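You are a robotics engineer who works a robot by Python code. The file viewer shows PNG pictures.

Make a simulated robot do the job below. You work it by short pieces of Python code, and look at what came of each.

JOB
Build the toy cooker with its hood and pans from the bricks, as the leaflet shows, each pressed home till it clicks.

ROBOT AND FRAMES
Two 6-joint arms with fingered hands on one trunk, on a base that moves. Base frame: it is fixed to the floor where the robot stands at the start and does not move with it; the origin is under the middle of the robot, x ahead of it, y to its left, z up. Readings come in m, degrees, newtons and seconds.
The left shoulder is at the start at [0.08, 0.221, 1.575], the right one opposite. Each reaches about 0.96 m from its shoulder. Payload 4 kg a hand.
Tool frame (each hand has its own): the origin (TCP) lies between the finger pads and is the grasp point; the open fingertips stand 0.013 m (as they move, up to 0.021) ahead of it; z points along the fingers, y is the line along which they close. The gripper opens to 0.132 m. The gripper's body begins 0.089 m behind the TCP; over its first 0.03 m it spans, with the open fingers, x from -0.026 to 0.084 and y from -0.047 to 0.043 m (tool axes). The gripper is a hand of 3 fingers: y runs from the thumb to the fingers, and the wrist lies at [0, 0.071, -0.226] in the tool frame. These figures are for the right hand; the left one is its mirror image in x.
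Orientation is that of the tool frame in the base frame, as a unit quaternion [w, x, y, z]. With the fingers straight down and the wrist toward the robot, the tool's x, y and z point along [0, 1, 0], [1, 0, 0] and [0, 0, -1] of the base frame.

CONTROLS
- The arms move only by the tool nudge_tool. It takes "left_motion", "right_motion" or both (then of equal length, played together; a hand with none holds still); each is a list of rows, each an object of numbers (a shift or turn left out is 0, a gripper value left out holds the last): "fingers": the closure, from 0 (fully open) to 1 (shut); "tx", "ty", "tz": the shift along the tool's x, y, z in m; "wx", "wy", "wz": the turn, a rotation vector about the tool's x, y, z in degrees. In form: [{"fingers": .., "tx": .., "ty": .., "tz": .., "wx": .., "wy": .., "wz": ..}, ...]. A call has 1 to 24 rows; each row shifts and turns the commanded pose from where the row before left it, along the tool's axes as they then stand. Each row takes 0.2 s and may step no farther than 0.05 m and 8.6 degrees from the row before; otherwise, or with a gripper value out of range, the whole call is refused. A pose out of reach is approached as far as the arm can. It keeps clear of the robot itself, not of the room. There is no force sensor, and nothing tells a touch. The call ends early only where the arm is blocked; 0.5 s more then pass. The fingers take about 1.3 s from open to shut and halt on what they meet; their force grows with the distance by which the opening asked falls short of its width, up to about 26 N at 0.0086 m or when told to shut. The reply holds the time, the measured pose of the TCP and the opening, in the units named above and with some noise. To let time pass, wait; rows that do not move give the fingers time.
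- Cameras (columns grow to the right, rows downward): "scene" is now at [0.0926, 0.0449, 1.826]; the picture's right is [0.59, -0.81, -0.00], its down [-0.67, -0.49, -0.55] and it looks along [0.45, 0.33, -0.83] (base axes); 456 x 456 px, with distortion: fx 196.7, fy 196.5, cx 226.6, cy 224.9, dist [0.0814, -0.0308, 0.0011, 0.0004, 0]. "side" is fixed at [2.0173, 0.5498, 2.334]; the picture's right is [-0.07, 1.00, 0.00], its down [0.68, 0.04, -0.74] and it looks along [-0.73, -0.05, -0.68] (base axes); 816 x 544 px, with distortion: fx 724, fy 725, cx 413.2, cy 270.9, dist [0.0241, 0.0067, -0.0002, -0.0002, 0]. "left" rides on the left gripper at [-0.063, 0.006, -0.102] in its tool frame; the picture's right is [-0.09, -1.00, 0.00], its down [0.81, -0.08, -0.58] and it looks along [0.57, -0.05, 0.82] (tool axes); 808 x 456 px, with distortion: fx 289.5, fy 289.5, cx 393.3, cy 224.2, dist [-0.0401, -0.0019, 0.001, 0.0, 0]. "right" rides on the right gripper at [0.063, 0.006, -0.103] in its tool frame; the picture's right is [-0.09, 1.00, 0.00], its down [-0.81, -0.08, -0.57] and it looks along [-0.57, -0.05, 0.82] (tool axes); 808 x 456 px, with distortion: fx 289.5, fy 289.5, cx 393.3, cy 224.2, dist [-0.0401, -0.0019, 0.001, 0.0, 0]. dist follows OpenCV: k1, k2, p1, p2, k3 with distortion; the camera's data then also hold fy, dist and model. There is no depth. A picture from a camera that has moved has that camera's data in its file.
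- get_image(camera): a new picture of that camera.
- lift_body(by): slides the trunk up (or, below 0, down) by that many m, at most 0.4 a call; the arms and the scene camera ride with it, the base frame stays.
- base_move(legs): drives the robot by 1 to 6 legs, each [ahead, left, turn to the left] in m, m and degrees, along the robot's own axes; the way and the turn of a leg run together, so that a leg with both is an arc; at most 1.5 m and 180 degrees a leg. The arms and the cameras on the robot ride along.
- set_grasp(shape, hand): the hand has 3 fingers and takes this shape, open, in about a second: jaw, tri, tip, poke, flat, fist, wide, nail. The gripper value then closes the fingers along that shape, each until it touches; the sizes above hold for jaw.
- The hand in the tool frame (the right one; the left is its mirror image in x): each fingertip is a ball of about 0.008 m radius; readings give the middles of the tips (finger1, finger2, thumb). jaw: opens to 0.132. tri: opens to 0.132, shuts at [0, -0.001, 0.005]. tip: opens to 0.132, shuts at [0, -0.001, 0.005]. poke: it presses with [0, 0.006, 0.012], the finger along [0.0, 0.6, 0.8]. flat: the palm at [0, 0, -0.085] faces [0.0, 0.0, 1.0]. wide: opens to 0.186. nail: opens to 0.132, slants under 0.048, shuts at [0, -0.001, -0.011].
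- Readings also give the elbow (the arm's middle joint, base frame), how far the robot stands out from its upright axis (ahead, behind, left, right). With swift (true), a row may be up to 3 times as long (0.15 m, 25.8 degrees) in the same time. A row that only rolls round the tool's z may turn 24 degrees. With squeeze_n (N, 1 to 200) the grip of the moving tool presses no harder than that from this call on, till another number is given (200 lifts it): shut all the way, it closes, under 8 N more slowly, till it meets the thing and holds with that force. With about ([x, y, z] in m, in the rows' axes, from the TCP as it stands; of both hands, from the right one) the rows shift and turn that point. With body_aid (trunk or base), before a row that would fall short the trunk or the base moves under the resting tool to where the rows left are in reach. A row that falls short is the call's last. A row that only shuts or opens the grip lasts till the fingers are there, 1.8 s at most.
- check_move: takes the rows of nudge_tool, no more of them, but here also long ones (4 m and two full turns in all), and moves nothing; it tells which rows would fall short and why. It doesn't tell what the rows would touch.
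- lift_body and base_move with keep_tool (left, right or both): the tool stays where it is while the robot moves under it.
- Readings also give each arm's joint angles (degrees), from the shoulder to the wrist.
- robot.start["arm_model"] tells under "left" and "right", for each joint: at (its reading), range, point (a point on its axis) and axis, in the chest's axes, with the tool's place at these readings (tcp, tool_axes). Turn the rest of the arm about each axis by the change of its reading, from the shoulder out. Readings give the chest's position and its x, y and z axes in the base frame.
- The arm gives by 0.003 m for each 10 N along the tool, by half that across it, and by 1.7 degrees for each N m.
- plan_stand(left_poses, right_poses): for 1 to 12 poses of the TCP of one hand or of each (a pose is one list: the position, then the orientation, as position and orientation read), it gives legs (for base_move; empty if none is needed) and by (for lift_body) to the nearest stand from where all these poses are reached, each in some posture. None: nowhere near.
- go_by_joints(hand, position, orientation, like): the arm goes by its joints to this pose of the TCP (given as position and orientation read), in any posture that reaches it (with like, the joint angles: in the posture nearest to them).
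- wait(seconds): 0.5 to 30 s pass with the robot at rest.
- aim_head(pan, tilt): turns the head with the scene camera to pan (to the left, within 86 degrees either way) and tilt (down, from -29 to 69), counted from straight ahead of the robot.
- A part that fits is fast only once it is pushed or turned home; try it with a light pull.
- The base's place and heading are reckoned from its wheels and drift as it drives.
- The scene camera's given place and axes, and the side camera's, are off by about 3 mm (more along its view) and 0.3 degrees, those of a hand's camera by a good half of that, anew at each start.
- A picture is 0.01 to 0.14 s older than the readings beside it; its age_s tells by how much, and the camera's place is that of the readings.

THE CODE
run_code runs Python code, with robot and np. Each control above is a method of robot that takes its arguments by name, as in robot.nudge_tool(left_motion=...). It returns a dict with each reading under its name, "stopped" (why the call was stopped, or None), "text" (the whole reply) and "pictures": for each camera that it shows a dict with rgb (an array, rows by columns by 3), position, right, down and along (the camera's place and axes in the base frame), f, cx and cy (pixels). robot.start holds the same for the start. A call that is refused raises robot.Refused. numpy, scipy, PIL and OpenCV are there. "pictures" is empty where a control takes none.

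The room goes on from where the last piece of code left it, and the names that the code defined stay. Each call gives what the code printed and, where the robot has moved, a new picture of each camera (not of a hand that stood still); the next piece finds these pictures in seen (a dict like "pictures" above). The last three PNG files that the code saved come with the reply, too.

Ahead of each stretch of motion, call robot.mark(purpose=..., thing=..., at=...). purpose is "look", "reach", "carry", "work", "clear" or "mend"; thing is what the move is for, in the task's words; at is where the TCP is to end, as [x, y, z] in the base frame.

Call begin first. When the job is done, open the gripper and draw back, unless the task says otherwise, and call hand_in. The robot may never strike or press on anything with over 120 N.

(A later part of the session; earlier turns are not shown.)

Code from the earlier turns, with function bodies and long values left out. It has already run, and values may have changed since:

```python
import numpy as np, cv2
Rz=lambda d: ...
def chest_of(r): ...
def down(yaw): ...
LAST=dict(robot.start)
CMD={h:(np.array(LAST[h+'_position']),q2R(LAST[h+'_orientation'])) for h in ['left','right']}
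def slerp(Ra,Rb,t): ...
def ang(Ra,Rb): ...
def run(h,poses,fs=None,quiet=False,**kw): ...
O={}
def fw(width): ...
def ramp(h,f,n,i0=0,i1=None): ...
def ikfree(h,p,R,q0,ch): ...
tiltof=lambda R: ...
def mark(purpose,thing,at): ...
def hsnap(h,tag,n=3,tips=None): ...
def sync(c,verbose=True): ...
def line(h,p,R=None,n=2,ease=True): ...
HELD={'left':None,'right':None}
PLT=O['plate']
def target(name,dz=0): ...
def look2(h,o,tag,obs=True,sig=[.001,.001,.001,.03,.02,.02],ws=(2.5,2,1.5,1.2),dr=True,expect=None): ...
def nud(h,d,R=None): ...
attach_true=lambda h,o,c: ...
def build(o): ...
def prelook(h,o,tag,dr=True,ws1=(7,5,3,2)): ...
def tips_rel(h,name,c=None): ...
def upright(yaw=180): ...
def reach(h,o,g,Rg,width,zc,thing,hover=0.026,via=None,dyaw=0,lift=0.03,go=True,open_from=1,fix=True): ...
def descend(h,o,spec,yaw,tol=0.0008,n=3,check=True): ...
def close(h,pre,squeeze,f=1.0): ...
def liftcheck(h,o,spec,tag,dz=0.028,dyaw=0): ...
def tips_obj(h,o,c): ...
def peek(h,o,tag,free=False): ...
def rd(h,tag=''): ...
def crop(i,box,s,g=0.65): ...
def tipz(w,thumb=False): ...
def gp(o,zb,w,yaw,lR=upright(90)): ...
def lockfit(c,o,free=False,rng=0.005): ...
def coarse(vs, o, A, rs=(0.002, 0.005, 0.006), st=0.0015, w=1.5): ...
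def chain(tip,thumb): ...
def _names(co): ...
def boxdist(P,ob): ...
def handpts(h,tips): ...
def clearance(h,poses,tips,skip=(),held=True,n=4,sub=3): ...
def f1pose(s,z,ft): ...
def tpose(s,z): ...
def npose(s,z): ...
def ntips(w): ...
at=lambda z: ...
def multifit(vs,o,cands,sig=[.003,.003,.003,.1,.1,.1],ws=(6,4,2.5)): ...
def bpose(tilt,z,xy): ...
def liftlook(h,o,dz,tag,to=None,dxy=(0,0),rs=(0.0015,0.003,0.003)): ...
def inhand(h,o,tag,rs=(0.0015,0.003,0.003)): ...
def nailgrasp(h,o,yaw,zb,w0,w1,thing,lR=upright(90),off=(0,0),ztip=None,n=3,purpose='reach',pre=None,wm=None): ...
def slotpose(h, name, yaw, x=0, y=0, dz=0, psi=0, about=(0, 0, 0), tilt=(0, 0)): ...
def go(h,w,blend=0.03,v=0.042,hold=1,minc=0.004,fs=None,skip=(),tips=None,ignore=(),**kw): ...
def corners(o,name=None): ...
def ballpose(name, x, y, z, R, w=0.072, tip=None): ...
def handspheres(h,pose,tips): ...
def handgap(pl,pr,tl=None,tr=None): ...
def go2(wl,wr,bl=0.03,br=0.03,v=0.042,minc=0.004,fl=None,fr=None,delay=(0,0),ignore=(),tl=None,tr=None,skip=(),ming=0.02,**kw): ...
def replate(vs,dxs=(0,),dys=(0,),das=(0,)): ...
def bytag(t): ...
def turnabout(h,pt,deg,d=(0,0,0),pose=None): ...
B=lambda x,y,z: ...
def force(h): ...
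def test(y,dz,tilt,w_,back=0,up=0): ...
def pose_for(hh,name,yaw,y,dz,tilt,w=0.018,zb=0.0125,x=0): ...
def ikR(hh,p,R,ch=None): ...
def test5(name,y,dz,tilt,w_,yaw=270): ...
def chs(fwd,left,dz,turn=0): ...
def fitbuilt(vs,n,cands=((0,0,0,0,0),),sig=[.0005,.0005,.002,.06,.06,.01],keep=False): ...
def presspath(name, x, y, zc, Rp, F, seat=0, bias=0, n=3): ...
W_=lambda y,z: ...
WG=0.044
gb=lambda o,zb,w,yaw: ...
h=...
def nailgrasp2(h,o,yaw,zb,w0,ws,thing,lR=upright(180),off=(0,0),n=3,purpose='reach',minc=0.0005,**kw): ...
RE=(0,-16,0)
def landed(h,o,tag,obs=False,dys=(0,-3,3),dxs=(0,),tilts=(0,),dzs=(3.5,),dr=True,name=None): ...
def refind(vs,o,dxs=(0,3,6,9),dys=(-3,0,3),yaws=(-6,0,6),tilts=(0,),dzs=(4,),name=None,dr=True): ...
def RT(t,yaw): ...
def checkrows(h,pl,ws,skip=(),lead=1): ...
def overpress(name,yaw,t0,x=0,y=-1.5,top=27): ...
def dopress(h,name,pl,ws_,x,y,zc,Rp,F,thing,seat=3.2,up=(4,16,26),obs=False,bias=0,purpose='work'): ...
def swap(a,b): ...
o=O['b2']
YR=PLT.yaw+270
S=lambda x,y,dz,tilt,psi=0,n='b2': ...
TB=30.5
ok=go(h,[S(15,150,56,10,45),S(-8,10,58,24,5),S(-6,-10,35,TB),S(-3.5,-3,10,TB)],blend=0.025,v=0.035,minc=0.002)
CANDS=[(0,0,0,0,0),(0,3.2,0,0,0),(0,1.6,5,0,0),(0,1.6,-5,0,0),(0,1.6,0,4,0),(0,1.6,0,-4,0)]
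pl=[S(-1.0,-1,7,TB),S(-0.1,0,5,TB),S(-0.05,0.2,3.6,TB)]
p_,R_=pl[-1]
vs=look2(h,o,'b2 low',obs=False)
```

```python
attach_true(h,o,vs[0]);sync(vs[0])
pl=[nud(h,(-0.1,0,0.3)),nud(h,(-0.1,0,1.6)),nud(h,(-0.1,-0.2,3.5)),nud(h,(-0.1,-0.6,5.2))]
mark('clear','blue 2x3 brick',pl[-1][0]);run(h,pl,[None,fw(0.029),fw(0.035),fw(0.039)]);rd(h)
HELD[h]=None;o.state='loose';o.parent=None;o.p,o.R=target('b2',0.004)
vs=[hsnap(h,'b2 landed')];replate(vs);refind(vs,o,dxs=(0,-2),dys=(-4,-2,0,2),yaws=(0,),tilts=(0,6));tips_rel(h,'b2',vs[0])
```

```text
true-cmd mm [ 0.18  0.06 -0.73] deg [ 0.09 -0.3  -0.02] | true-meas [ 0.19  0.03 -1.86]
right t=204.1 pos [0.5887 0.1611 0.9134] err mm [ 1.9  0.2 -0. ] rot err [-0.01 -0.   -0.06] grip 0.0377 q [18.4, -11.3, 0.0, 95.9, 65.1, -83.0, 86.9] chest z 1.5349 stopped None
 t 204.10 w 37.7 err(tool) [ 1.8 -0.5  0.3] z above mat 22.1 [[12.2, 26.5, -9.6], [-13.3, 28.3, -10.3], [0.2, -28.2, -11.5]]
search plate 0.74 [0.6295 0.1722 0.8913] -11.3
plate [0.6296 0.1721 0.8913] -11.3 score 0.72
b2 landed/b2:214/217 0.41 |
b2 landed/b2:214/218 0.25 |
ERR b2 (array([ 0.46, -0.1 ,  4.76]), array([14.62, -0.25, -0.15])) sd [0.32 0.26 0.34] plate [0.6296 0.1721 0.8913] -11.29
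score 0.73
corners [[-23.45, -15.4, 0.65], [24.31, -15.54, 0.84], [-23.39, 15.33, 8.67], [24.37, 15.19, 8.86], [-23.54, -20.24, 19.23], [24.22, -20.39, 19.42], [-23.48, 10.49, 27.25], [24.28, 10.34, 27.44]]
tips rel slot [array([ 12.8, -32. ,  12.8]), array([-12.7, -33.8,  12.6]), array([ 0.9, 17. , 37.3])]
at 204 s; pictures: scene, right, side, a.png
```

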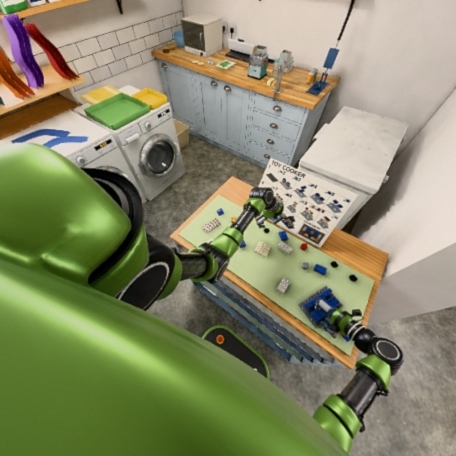

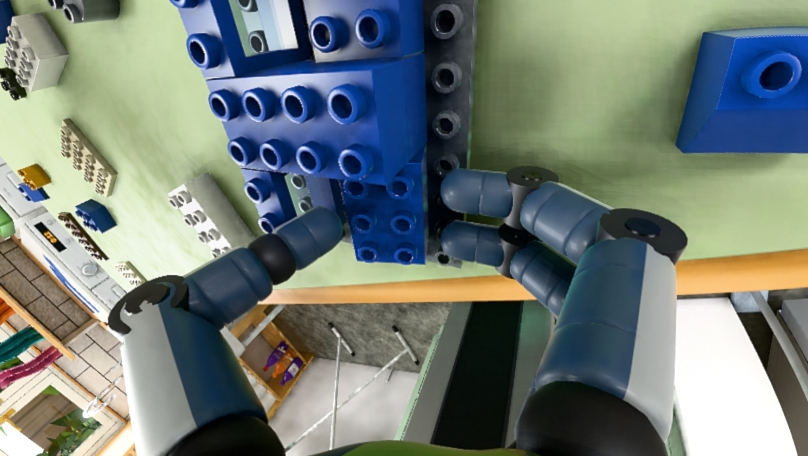

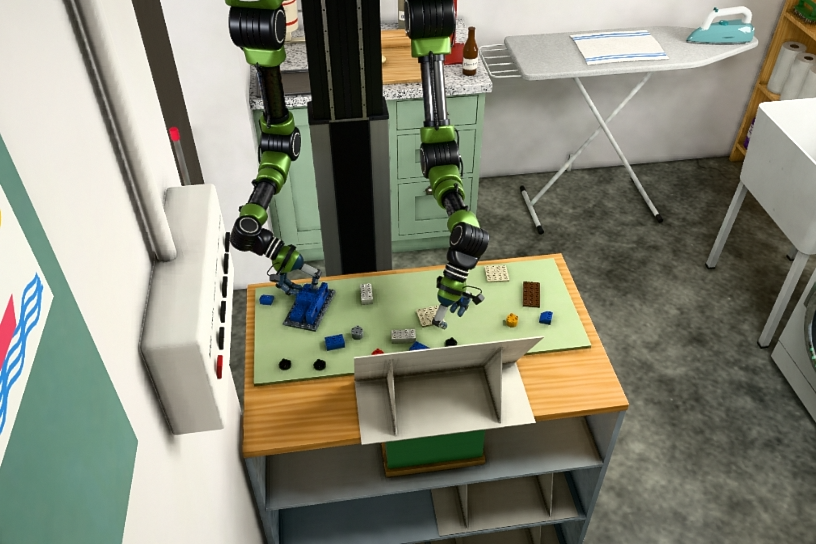

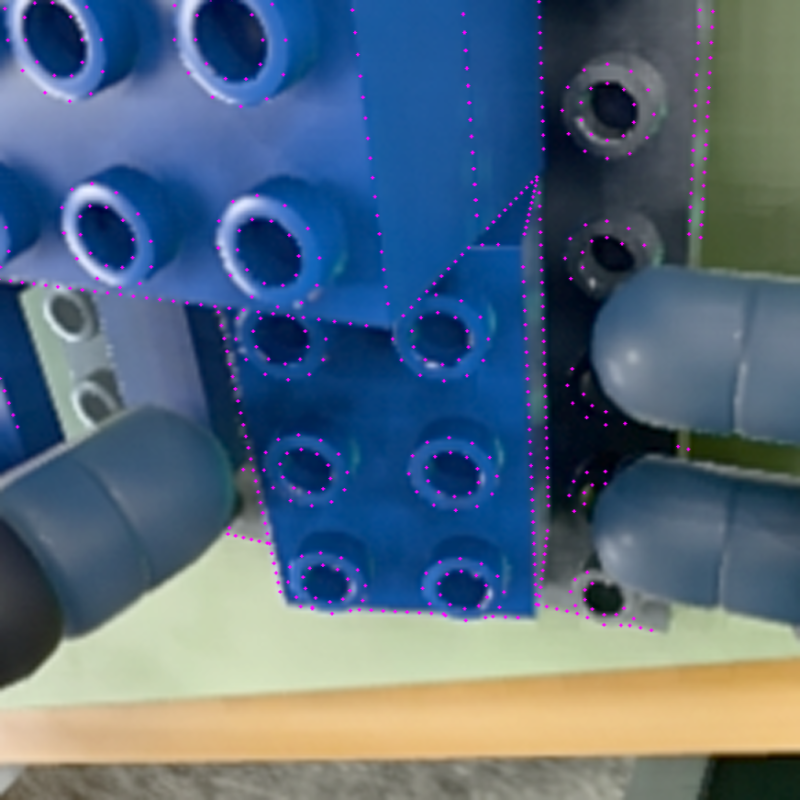

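```python
sync(vs[0]);o.state='built';o.parent=PLT;o.lp=PLT.R.T@(o.p-PLT.p);o.lR=PLT.R.T@o.R
yw=PLT.yaw+270;Rp=down(yw)
rows=[(-34,21,25,0.039),(-34,37,25,0.039),(-31,47,22,0.055),(-22,48,15,0.072),(-13,46,7,0.072),(-7,43,0,0.072),(-5.5,39,0,0.072)]
pl=[ballpose('b2',-2 if i else 0,a,z,RT(t,yw),w_) for i,(a,z,t,w_) in enumerate(rows)];ws_=[r[3] for r in rows]
print([round(np.linalg.norm(a[0]-b[0])*1000) for a,b in zip([CMD[h]]+pl,pl)]);m=checkrows(h,pl,ws_)
pl+=[ballpose('b2',-2.5,a,z,Rp) for a,z in((-4.5,35.5),(-1.5,33))];ws_+=[0.072]*2
if m>0.0005: vs=dopress(h,'b2',pl,ws_,-3,0.5,30.5,Rp,33,'blue 2x3 brick',seat=1.5,up=(5,17,27))
```

```text
true-cmd mm [ 0.41 -0.52 -0.7 ] deg [-0.    0.1   0.02] | true-meas [-1.51 -0.76 -0.66]
[7, 16, 18, 18, 13, 11, 4]
rows clear: b2 2.8 f0.0.00@6 w72 | L2 5.8 f0.0.00@6 w72 | win1 5.9 T0.0.25@0 w39 | plate 8.7 f0.0.00@0 w39 ik 1e-05
pressed t 207.40 w 71.3 err(tool) [ 1.4 -0.9 -9.5] z above mat 38.5 [[12.0, 45.5, 5.5], [-11.7, 45.5, 3.8], [0.5, -44.6, 4.9]]
F 32
balls [[10.4, 3.0, 28.0], [-13.3, 3.0, 29.5]]
search plate 0.96 [0.6297 0.1719 0.8913] -11.4
plate [0.6297 0.1719 0.8913] -11.37 score 0.96
  cand (0, 0, 0, 0, 0) (array([-0.04,  0.02, -0.1 ]), array([-0.08, -0.15,  0.04])) score 0.94
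  cand (0, 3.2, 0, 0, 0) (array([-0.01, -0.  ,  0.64]), array([ 0.48, -1.32,  0.01])) score 0.78
  cand (0, 1.6, 5, 0, 0) (array([0.  , 0.02, 0.02]), array([ 3.56,  0.03, -0.03])) score 0.35
  cand (0, 1.6, -5, 0, 0) (array([-0.03,  0.03,  0.31]), array([-4.62, -1.47,  0.04])) score 0.37
  cand (0, 1.6, 0, 4, 0) (array([-0.03,  0.02, -0.09]), array([-0.07, -0.15,  0.03])) score 0.94
  cand (0, 1.6, 0, -4, 0) (array([-0.03,  0.01, -0.31]), array([ 0.59, -1.74, -0.01])) score 0.94
best b2 (array([-0.03,  0.01, -0.31]), array([ 0.59, -1.74, -0.01]))
at 209 s; pictures: scene, right, side, a.png
```

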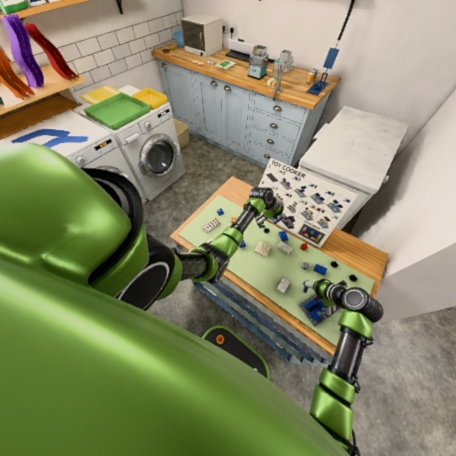

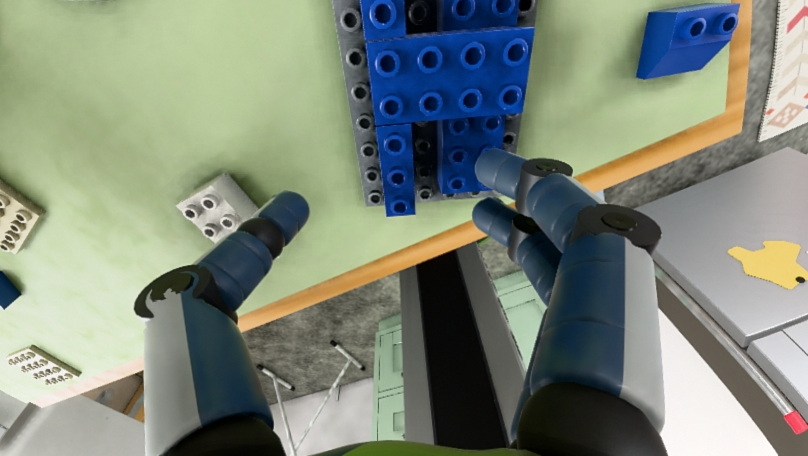

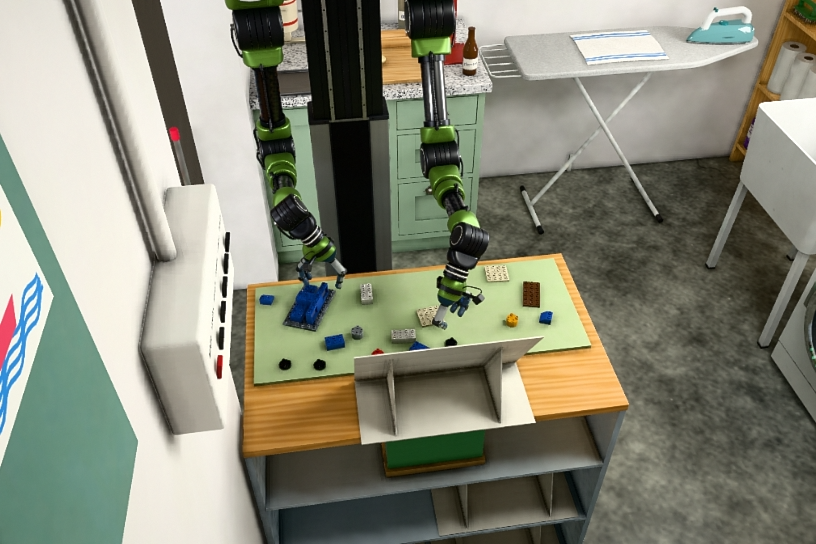

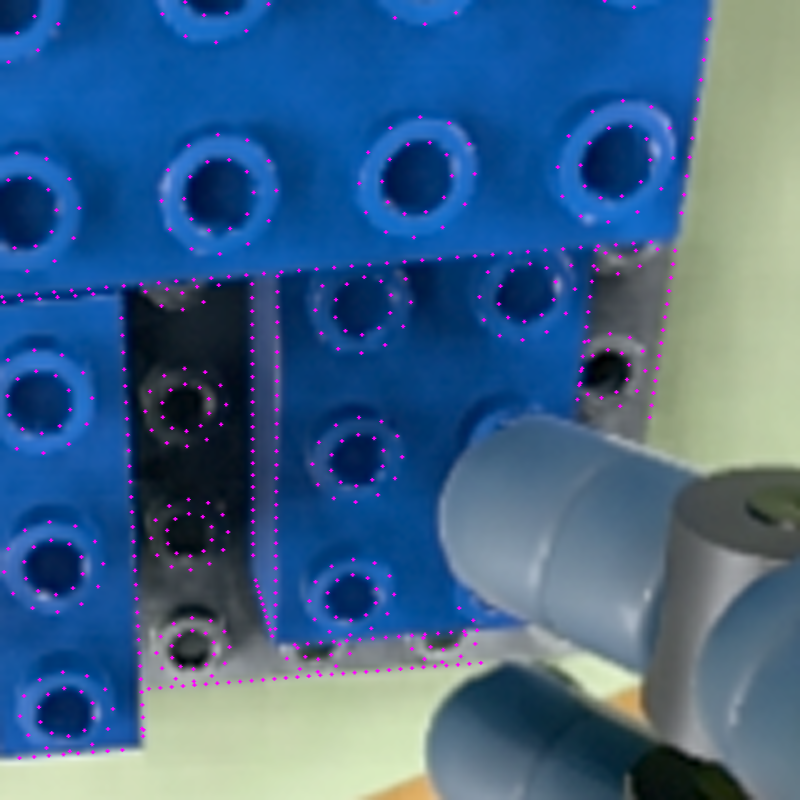

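```python
o=O['b3'];print(o.p,o.yaw);q=LAST['right_joint angles'];print(q)
for y in(230,222,216,212,208,204,200):
    for z in(0.001,0.031):
        q_,e=ikfree('right',o.p+[0,0,z],down(y),[0,20,0,65,-10,-50,160],chest_of(LAST));print(y,z,np.round(q_),round(e,5),end=' | ')
    print()
print(LAST["right joints allow a turn about the tool's z of"])
for n in('grey','pan2','red'): print(n,((O[n].p-o.p)*1000).round())
```

```text
[0.7598 0.2613 0.8913] 108.54070331808194
[-5.3, -6.4, 0.0, 107.7, 34.7, -81.5, 119.2]
230 0.001 [ -8.  18.   0.  66.  24. -51. 140.] 0.0 | 230 0.031 [ -8.  18.   0.  72.  23. -56. 143.] 0.0 | 
222 0.001 [ -9.  18.   0.  67.  18. -48. 152.] 0.0 | 222 0.031 [ -9.  17.   0.  73.  16. -53. 154.] 0.0 | 
216 0.001 [-10.  17.   0.  67.  12. -46. 161.] 0.0 | 216 0.031 [-10.  16.   0.  74.  11. -51. 162.] 1e-05 | 
212 0.001 [-11.  17.   0.  68.   8. -45. 167.] 0.0 | 212 0.031 [-11.  16.   0.  74.   8. -51. 168.] 0.0 | 
208 0.001 [-11.  17.   0.  68.   4. -45. 172.] 0.00761 | 208 0.031 [-11.  16.   0.  74.   4. -50. 172.] 0.01044 | 
204 0.001 [-12.  17.   0.  68.   0. -45. 172.] 0.04298 | 204 0.031 [-12.  16.   0.  74.   0. -50. 172.] 0.04305 | 
200 0.001 [-13.  17.   0.  68.  -4. -45. 172.] 0.07841 | 200 0.031 [-13.  16.   0.  74.  -4. -50. 172.] 0.0757 | 
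[40.0, -50.0]
grey [-36.  55.   0.]
pan2 [ 74. -29.   0.]
red [ 41. 118.   0.]
at 209 s; pictures: none, as the robot has not moved
```

```python
WG3=0.047;YG=211
hv=(o.p+[0,0,0.042+tipz(WG3)],down(YG))
mark('reach','blue 2x3 brick',hv[0])
ok=go(h,[(CMD[h][0]+[0.02,0.0,0.018],slerp(CMD[h][1],hv[1],0.1)),(hv[0]+[-0.02,-0.005,0.035],slerp(CMD[h][1],hv[1],0.9)),hv],blend=0.03,hold=1,fs=lambda n:ramp(h,fw(WG3),n,1,n-2),tips=ntips(0.072),minc=0.002)
if ok: c=prelook(h,o,'b3 pre');rd(h);print(LAST['right_joint angles'])
```

```text
right 8 rows; max err 0.0000 q4 min 74 q6 min -80.2 q7 [124. 169.] bad rows [] z min 0.923
clear mm: win2 12.0 f0.0.00@3.3 | L2 14.6 f0.0.00@2.7 | b3 16.5 f0.0.00@6.0 | win1 18.7 f0.0.00@1.7
right t=210.9 pos [0.7613 0.2632 0.9246] err mm [1.5 1.9 1.3] rot err [ 0.11  0.2  -0.08] grip 0.0464 q [-10.9, 15.9, 0.0, 74.8, 6.9, -51.2, 169.4] chest z 1.5346 stopped None
b3 pre/b3:238/242 0.30 |
b3 [0.7599 0.2613 0.8913] yaw 108.62 moved mm [ 0.2 -0.   0. ] deg 0.1 dl [ 0.4  0.1 -0.1 -0.3  0.3 -0.3]
true-cmd mm [ 0.9   2.37 -0.18] deg [0.1  0.14 0.04] | true-meas [-0.64  0.49 -1.51]
 t 210.90 w 46.4 err(tool) [ 0.7 -0.3 -1.5] z above mat 33.3 [[11.8, 30.6, -11.0], [-11.5, 31.4, -11.3], [-0.1, -32.0, -12.4]]
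[-10.9, 15.9, 0.0, 74.8, 6.9, -51.2, 169.4]
at 211 s; pictures: scene, right, side, a.png
```

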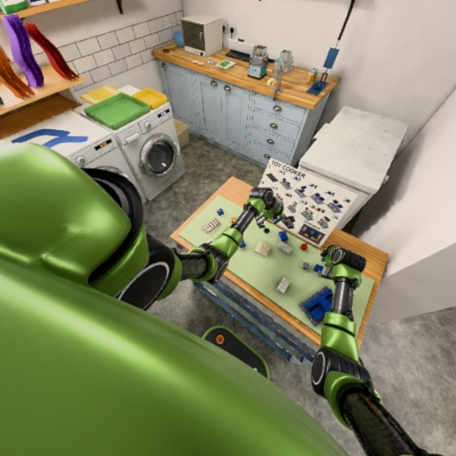

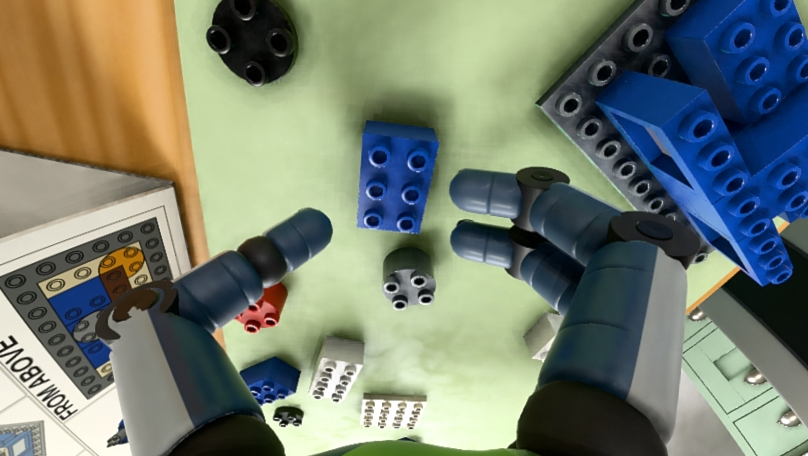

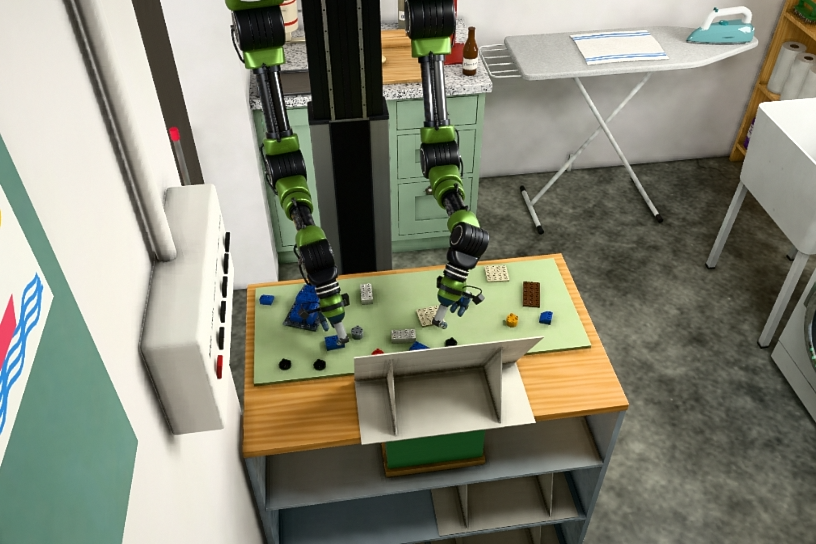

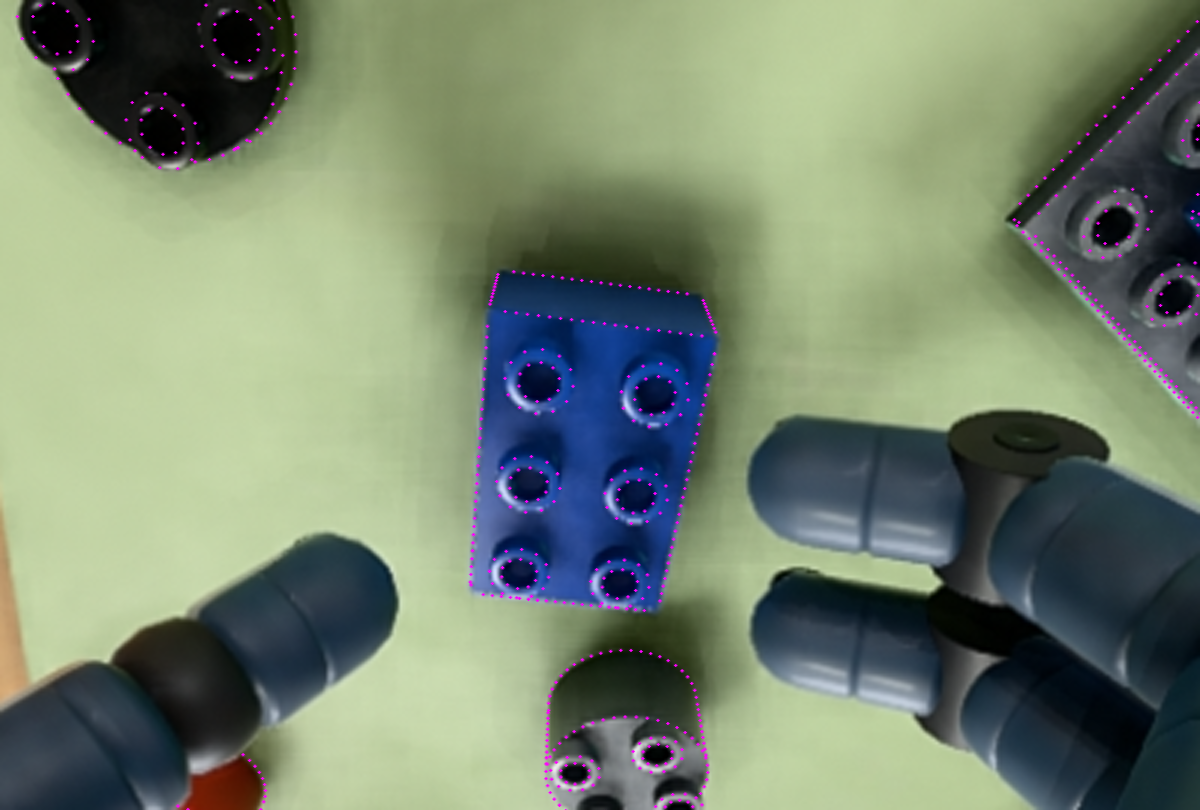

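```python
Rold=o.R.copy();g=(o.p+[0,0,0.0127-0.0113],down(210.3));clearance(h,line(h,*g,3),ntips(WG3))
o.R=Rz(120.3)
nailgrasp2(h,o,210.3,0.0127,WG3,[0.038,0.033,0.028,0.022],'blue 2x3 brick')
c=liftlook(h,o,0.03,'b3 lift',('blue 2x3 brick',target('b3')[0]+[0,0,0.005]),rs=(0.0025,0.003,0.0045))
```

```text
clear mm: mat 3.2 f0.0.00@2.0 | b3 3.5 f0.0.00@0.3 | plate 14.7 f0.1.00@2.0 | win2 20.5 f1.1.00@2.0
clear mm: mat 3.2 f0.0.00@2.0 | plate 14.7 f0.1.00@2.0 | win2 20.5 f1.1.00@2.3
closed t 214.70 w 23.5 err(tool) [ 1.   1.2 -0. ] z above mat 1.4 [[12.3, 20.1, -11.7], [-11.5, 19.7, -12.7], [0.4, -18.3, -14.8]]
lifted t 216.10 w 22.0 err(tool) [ 1.6  1.  -1.5] z above mat 32.9 [[12.8, 19.9, -10.7], [-11.4, 19.4, -11.2], [0.4, -20.3, -11.7]]
b3 lift/b3:183/185 0.26 |
b3 in tool mm [-0.87  0.69  1.79] z-axis tilt [-0.27 -0.32] yaw 179.88
score 0.81 above mat 29.5
tips in brick frame [array([-13.7,  19.3,  12.3]), array([10.5, 18.8, 12.9]), array([ -1.4, -20.9,  13.6])] tool-cmd [0. 0. 0.]
at 216 s; pictures: scene, right, side, a.png
```

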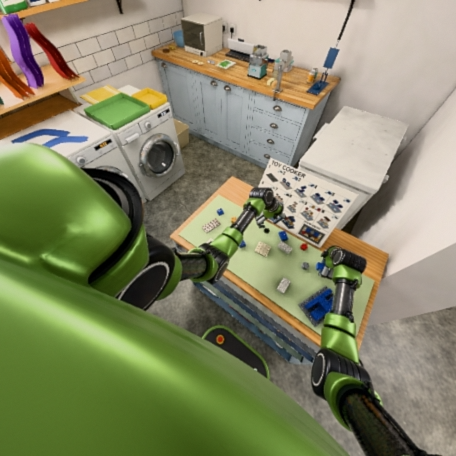

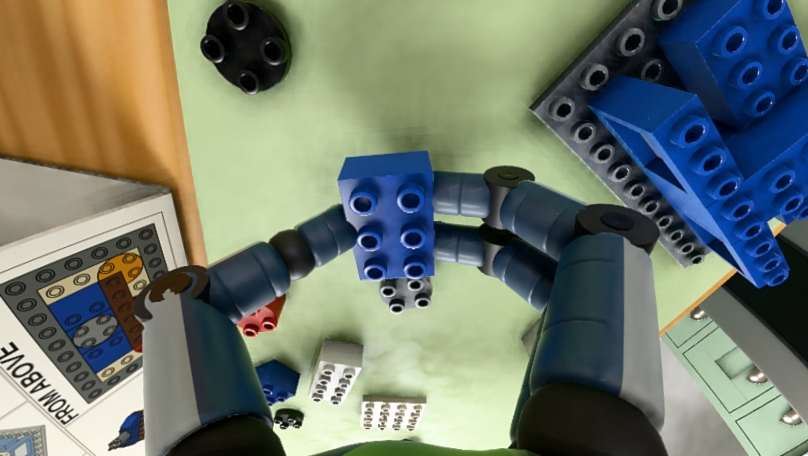

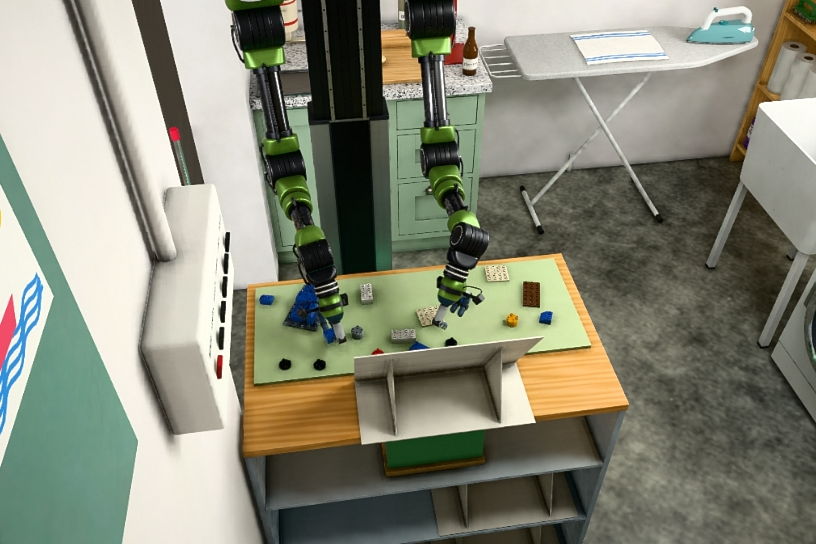

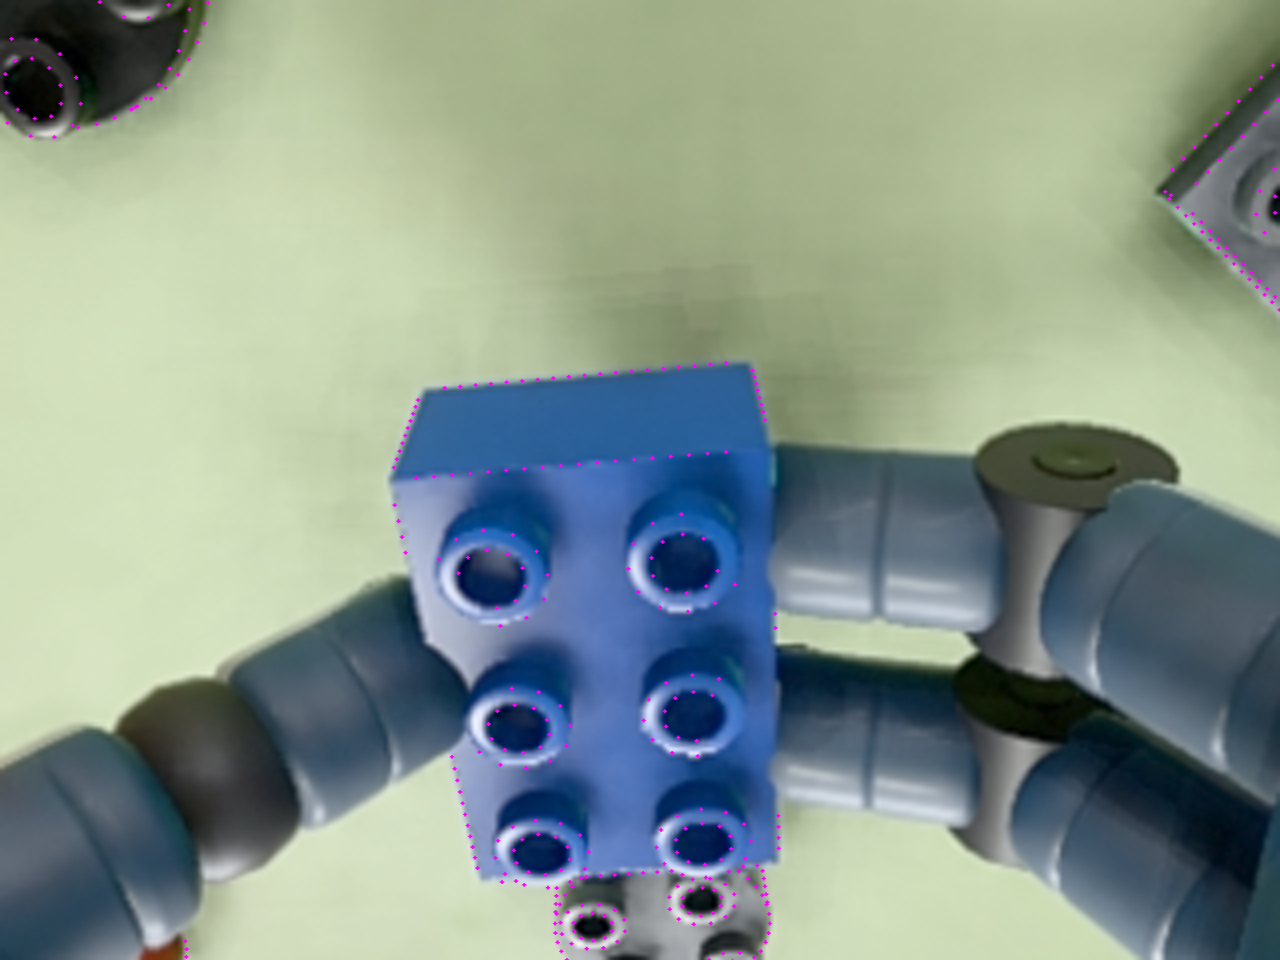

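```python
YR=PLT.yaw+270
S=lambda x,y,dz,tilt,psi=0,n='b3':slotpose(h,n,YR,x,y,dz,psi,RE,(tilt,0))
TB=16
clearance(h,[S(0,0,2,TB)],LAST[h+'_fingertips'])
ok=go(h,[S(55,95,30,2,-42),S(22,20,36,10,-12),S(8,-4,24,TB),S(3.5,-2,9,TB)],blend=0.02,v=0.035,minc=0.002)
if ok: vs=look2(h,o,'b3 hover',obs=False);corners(o);tips_rel(h,'b3',vs[0]);rd(h);fitbuilt(vs,'b1',CANDS,sig=[.0002,.0002,.003,.06,.06,.004])
```

```text
clear mm: b1 -0.1 held@0.0 | L2 0.1 held@0.0 | L1 0.1 held@0.0 | win2 5.7 T0.0.25@0.0
right 9 rows; max err 0.0000 q4 min 79 q6 min -83.8 q7 [164.  96.] bad rows [] z min 0.932
clear mm: L2 3.6 held@7.0 | b1 5.2 held@7.0 | L1 6.3 held@7.3 | win2 9.9 held@2.7
right t=218.2 pos [0.6675 0.1445 0.9335] err mm [-2.1 -0.6  1.3] rot err [ 0.03 -0.22 -0.4 ] grip 0.023 q [15.4, 0.7, 0.0, 90.7, 56.0, -83.8, 95.8] chest z 1.5343 stopped None
b3 hover/b3:179/183 0.33 | b3 hover/plate:459/474 0.29 |
ERR (array([ 1.97, -3.58, 14.26]), array([16.08, -0.51, -0.79])) sd [0.31 0.35 0.27] | plate [0.6299 0.1727 0.8913] -11.36 | tool-cmd (plate axes) [-1.71  0.16  0.43] in tool [-0.71  0.87  1.3 ]
corners [[-22.1, -18.48, 9.7], [25.65, -19.19, 10.02], [-21.71, 12.04, 18.5], [26.04, 11.33, 18.82], [-22.31, -23.8, 28.14], [25.45, -24.51, 28.47], [-21.92, 6.72, 36.94], [25.84, 6.01, 37.27]]
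tips rel slot [array([ 15.3, -25.3,  20.4]), array([ -8.9, -24.8,  21. ]), array([ 2.9, 11.7, 33.8])]
 t 218.20 w 23.0 err(tool) [-1.9  0.6 -1.5] z above mat 42.2 [[12.8, 19.9, -10.7], [-11.4, 19.4, -11.2], [0.0, -19.3, -13.1]]
  cand (0, 0, 0, 0, 0) (array([0.01, 0.01, 0.03]), array([ 0.22, -0.02,  0.01])) score 0.49
  cand (0, 3.2, 0, 0, 0) (array([0.01, 0.01, 0.03]), array([ 0.22, -0.03,  0.01])) score 0.49
  cand (0, 1.6, 5, 0, 0) (array([0.01, 0.01, 0.03]), array([ 0.22, -0.02,  0.01])) score 0.49
  cand (0, 1.6, -5, 0, 0) (array([0.01, 0.01, 0.03]), array([ 0.22, -0.03,  0.01])) score 0.49
  cand (0, 1.6, 0, 4, 0) (array([0.01, 0.01, 0.03]), array([ 0.23, -0.02,  0.01])) score 0.49
  cand (0, 1.6, 0, -4, 0) (array([0.01, 0.01, 0.21]), array([0.33, 0.09, 0.02])) score 0.49
best b1 (array([0.01, 0.01, 0.21]), array([0.33, 0.09, 0.02]))
at 218 s; pictures: scene, right, side, a.png
```

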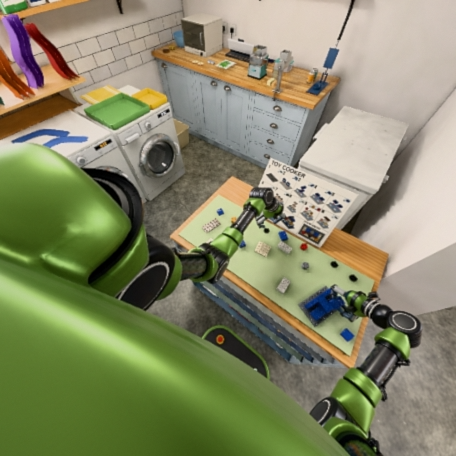

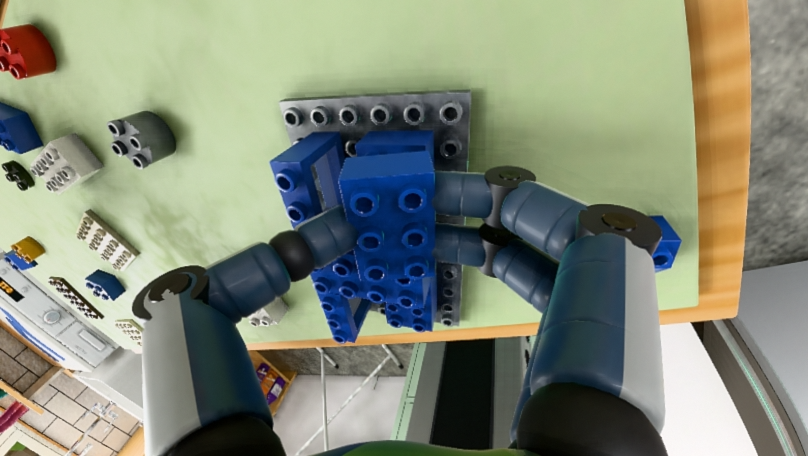

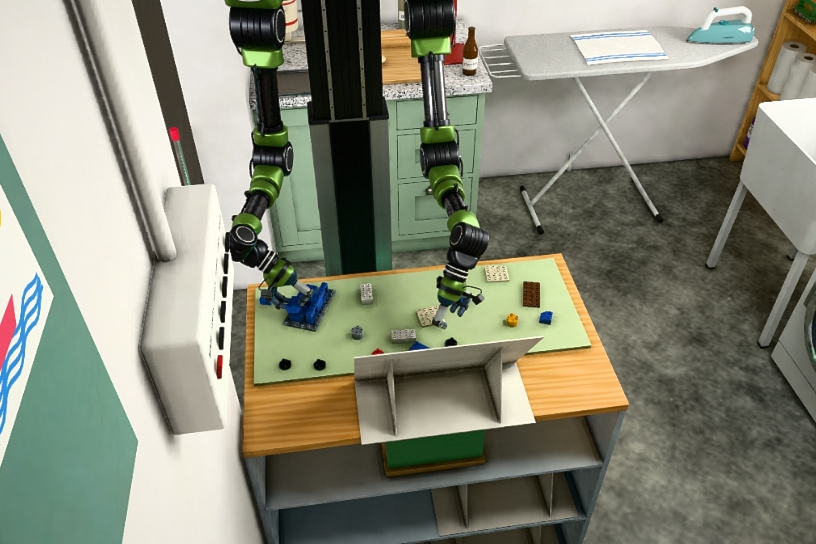

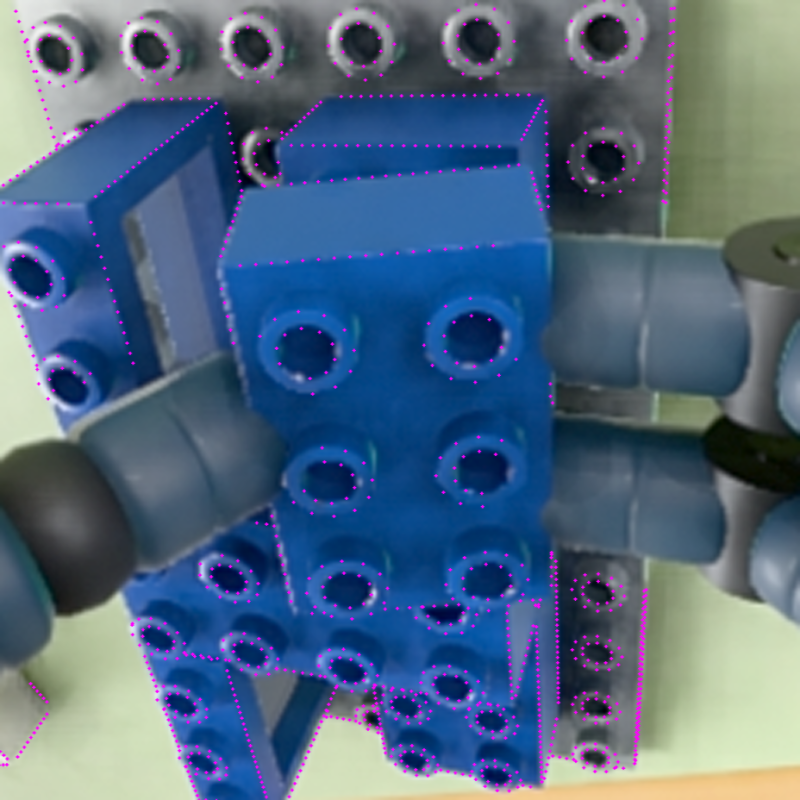

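```python
attach_true(h,o,vs[0]);sync(vs[0])
pl=[S(0.6,-1,6,TB),S(0.05,-0.3,3.8,TB),S(0,0.2,2,TB)]
clearance(h,pl,LAST[h+'_fingertips'])
p_,R_=pl[-1]
for w_,up,bk in((0.029,1,0),(0.035,2.8,0),(0.039,4.8,0.4)):
    clearance(h,[(p_+PLT.R@np.array([0,-bk,up])/1000,R_)],ntips(w_),held=False)
run(h,pl);vs=look2(h,o,'b3 low',obs=False);corners(o);tips_rel(h,'b3',vs[0]);rd(h)
```

```text
true-cmd mm [-1.64  0.49  0.43] deg [ 0.06 -0.13 -0.41] | true-meas [ 0.46  1.05 -0.89]
clear mm: b1 -0.3 held@2.0 | L2 0.1 held@2.0 | L1 0.1 held@2.0 | win2 6.6 T0.0.25@2.0
clear mm: win2 3.4 T0.0.25@0.0 | b1 4.5 f0.0.00@0.0 | L2 7.5 f0.0.00@0.0 | L1 10.1 f0.0.00@0.0
clear mm: win2 2.2 T0.0.00@0.0 | b1 7.2 f0.0.00@0.0 | L2 9.3 f0.0.00@0.0 | L1 12.1 f0.0.00@0.0
clear mm: win2 2.6 T0.0.00@0.0 | b1 9.9 f0.0.00@0.0 | L2 10.9 f0.0.00@0.0 | L1 14.3 f0.0.00@0.0
right t=219.1 pos [0.6658 0.1485 0.9262] err mm [-0.9 -0.5  1.4] rot err [-0.12 -0.29  0.23] grip 0.023 q [14.9, 1.1, 0.0, 88.9, 56.1, -83.5, 94.5] chest z 1.5343 stopped None
b3 low/b3:177/183 0.34 | b3 low/plate:466/477 0.29 |
ERR (array([ 0.13, -0.35,  5.89]), array([16.19,  0.07,  0.22])) sd [0.3  0.36 0.27] | plate [0.6299 0.1726 0.8913] -11.38 | tool-cmd (plate axes) [ 0.36 -0.17 -0.42] in tool [-0.93  0.8   1.41]
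corners [[-23.69, -15.69, 1.48], [24.07, -15.5, 1.45], [-23.8, 14.81, 10.33], [23.96, 15.0, 10.31], [-23.66, -21.04, 19.92], [24.1, -20.85, 19.89], [-23.77, 9.46, 28.77], [23.99, 9.65, 28.74]]
tips rel slot [array([ 14.1, -21.9,  12.1]), array([-10.1, -21.8,  12.8]), array([ 1. , 14.9, 25.5])]
 t 219.10 w 23.0 err(tool) [-0.8  0.3 -1.6] z above mat 34.9 [[12.8, 19.9, -10.7], [-11.4, 19.4, -11.2], [0.0, -19.3, -13.1]]
at 219 s; pictures: scene, right, side, a.png
```

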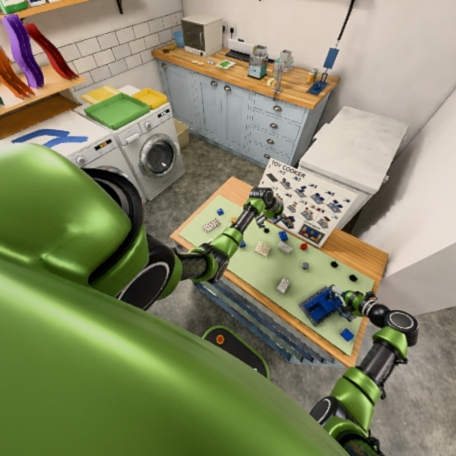

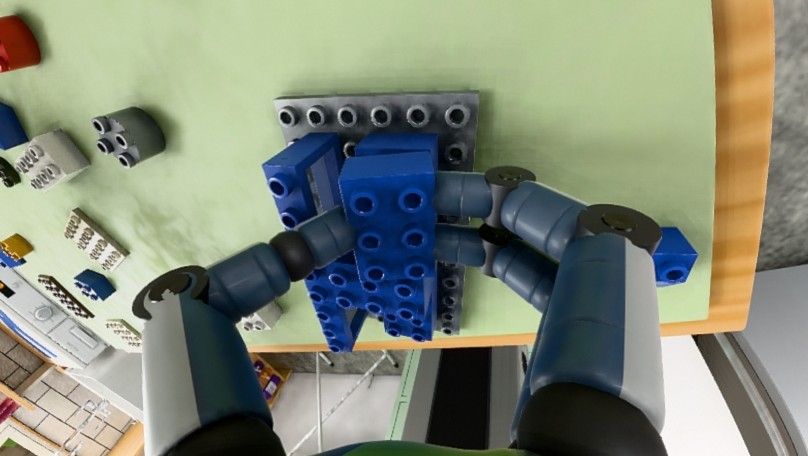

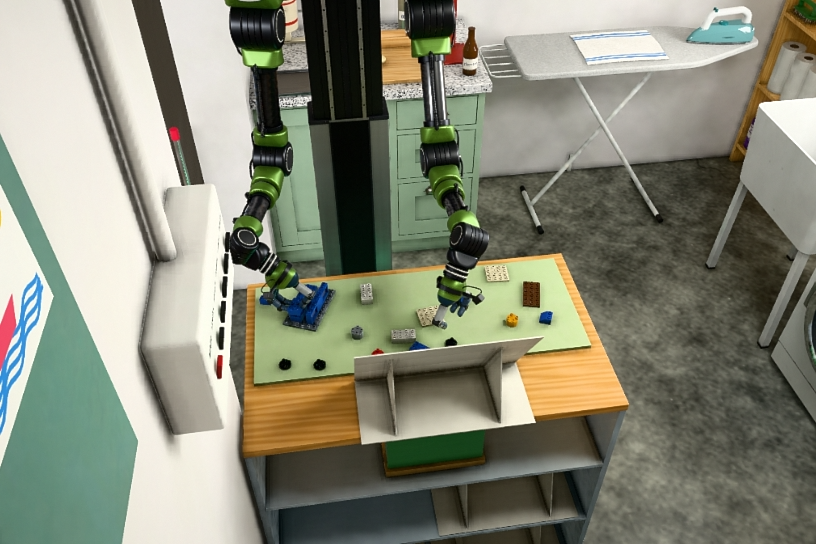

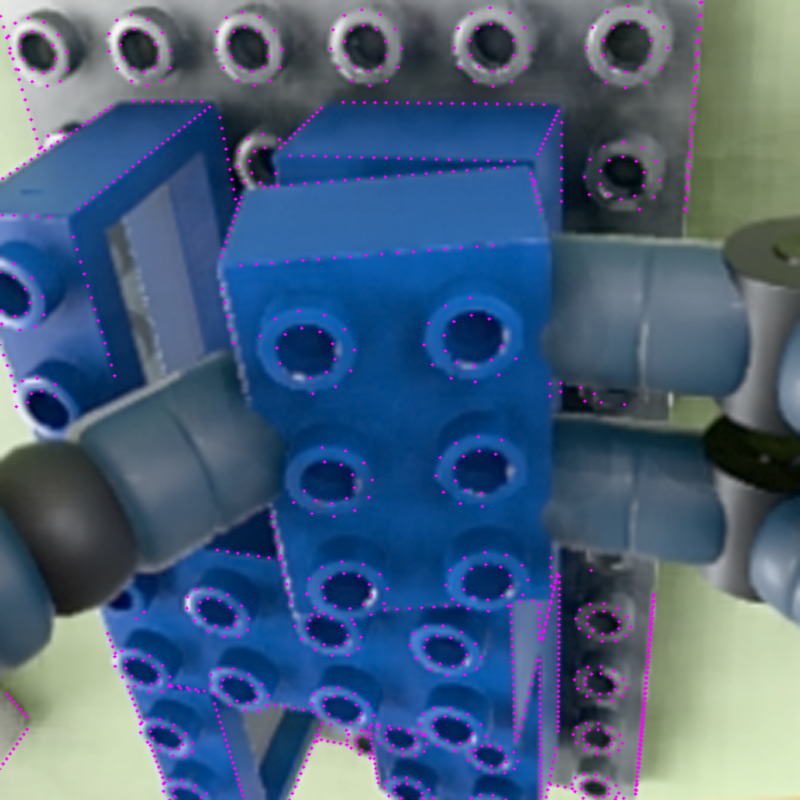

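```python
attach_true(h,o,vs[0]);sync(vs[0])
pl=[nud(h,(-0.1,0.1,0.2)),nud(h,(-0.1,0.1,1.4)),nud(h,(-0.1,0,3.4)),nud(h,(-0.1,-0.4,5.2))]
mark('clear','blue 2x3 brick',pl[-1][0]);run(h,pl,[None,fw(0.029),fw(0.035),fw(0.038)]);rd(h)
HELD[h]=None;o.state='loose';o.parent=None;o.p,o.R=target('b3',0.004)
vs=[hsnap(h,'b3 landed')];replate(vs);refind(vs,o,dxs=(0,2),dys=(-3,-1,1),yaws=(0,),tilts=(0,7,14),dzs=(2,));tips_rel(h,'b3',vs[0])
```

```text
true-cmd mm [ 0.32 -0.24 -0.42] deg [-0.05 -0.3   0.14] | true-meas [ 1.18  0.31 -1.87]
right t=220.5 pos [0.669  0.1473 0.9305] err mm [ 2.2 -1.1  1. ] rot err [-0.08  0.02  0.09] grip 0.0408 q [14.9, 1.2, 0.0, 89.5, 56.1, -83.9, 95.1] chest z 1.5343 stopped None
 t 220.50 w 40.8 err(tool) [ 2.4  0.4 -1.1] z above mat 39.2 [[11.9, 30.2, -10.8], [-11.7, 29.2, -11.3], [0.0, -27.5, -12.3]]
search plate 0.69 [0.6304 0.1714 0.8913] -11.2
plate [0.6304 0.1715 0.8913] -11.23 score 0.70
b3 landed/b3:123/231 0.61 |
b3 landed/b3:107/228 0.47 |
ERR b3 (array([ 0.89, -3.46,  5.42]), array([13.94, -0.2 , -1.93])) sd [0.38 0.42 0.43] plate [0.6304 0.1716 0.8913] -11.23
score 0.37
corners [[-23.5, -18.06, 1.61], [24.24, -19.67, 1.58], [-22.45, 12.75, 9.26], [25.28, 11.13, 9.24], [-23.64, -22.68, 20.25], [24.09, -24.3, 20.22], [-22.6, 8.12, 27.9], [25.14, 6.51, 27.87]]
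tips rel slot [array([ 14. , -31.5,  13.9]), array([ -9.6, -30.9,  14.7]), array([ 1.8, 23.4, 31.6])]
at 221 s; pictures: scene, right, side, a.png
```

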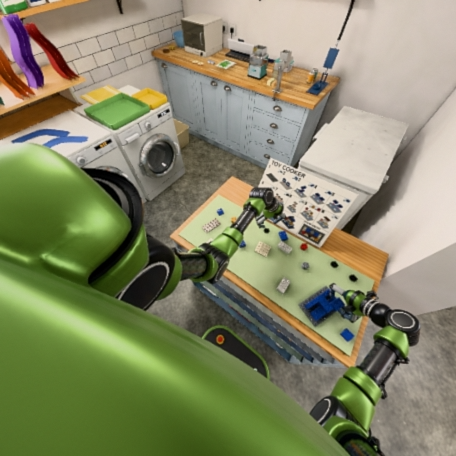

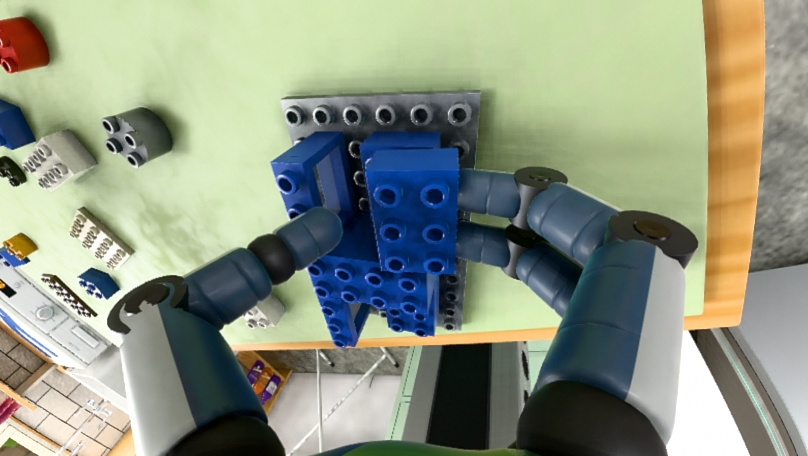

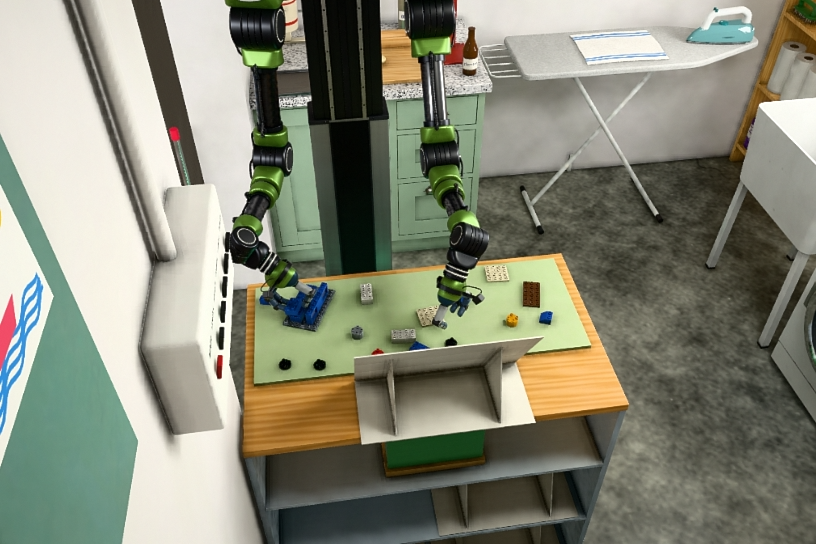

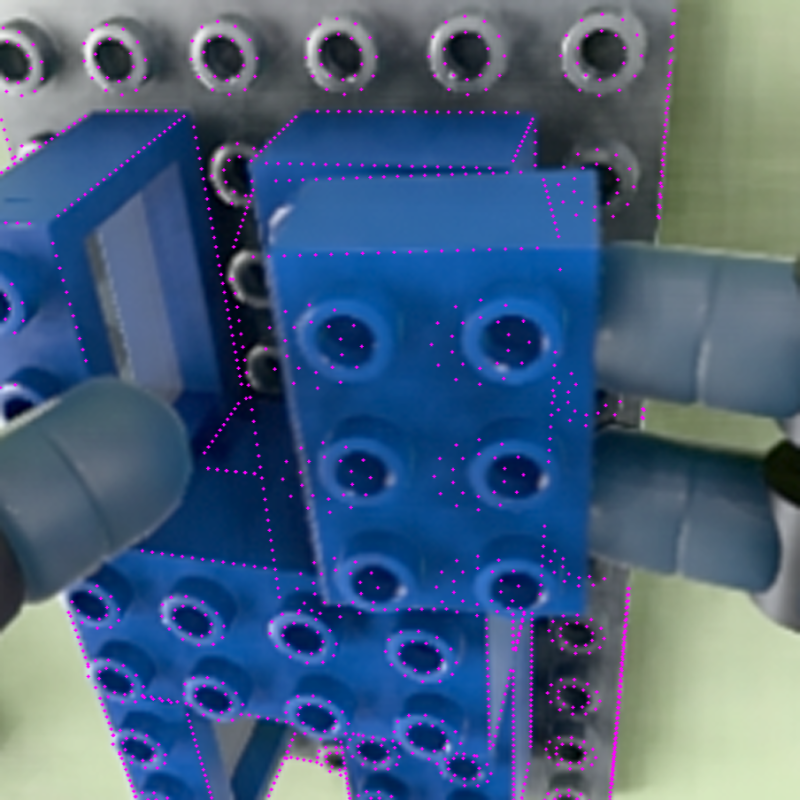

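```python
refind(vs,o,dxs=(0,2),dys=(-11,-9,-7),yaws=(0,),tilts=(4,10,16),dzs=(3,));tips_obj(h,o,vs[0])
```

```text
b3 landed/b3:212/214 0.35 |
b3 landed/b3:212/214 0.28 |
ERR b3 (array([  1.77, -10.06,   5.18]), array([ 7.04, -0.5 ,  0.54])) sd [0.32 0.28 0.27] plate [0.6304 0.1716 0.8913] -11.22
score 0.71
corners [[-21.95, -26.03, 3.01], [25.81, -25.61, 3.45], [-22.26, 5.49, 6.9], [25.49, 5.91, 7.34], [-22.11, -28.38, 22.06], [25.65, -27.96, 22.51], [-22.42, 3.14, 25.95], [25.33, 3.56, 26.4]]
tips in brick frame [array([ 12.2, -20.4,  11.2]), array([-11.4, -19.4,  12.1]), array([ 0.6, 36.4, 22.2])] tool-cmd [ 1.7 -0.3 -0.6]
at 221 s; pictures: a.png
```

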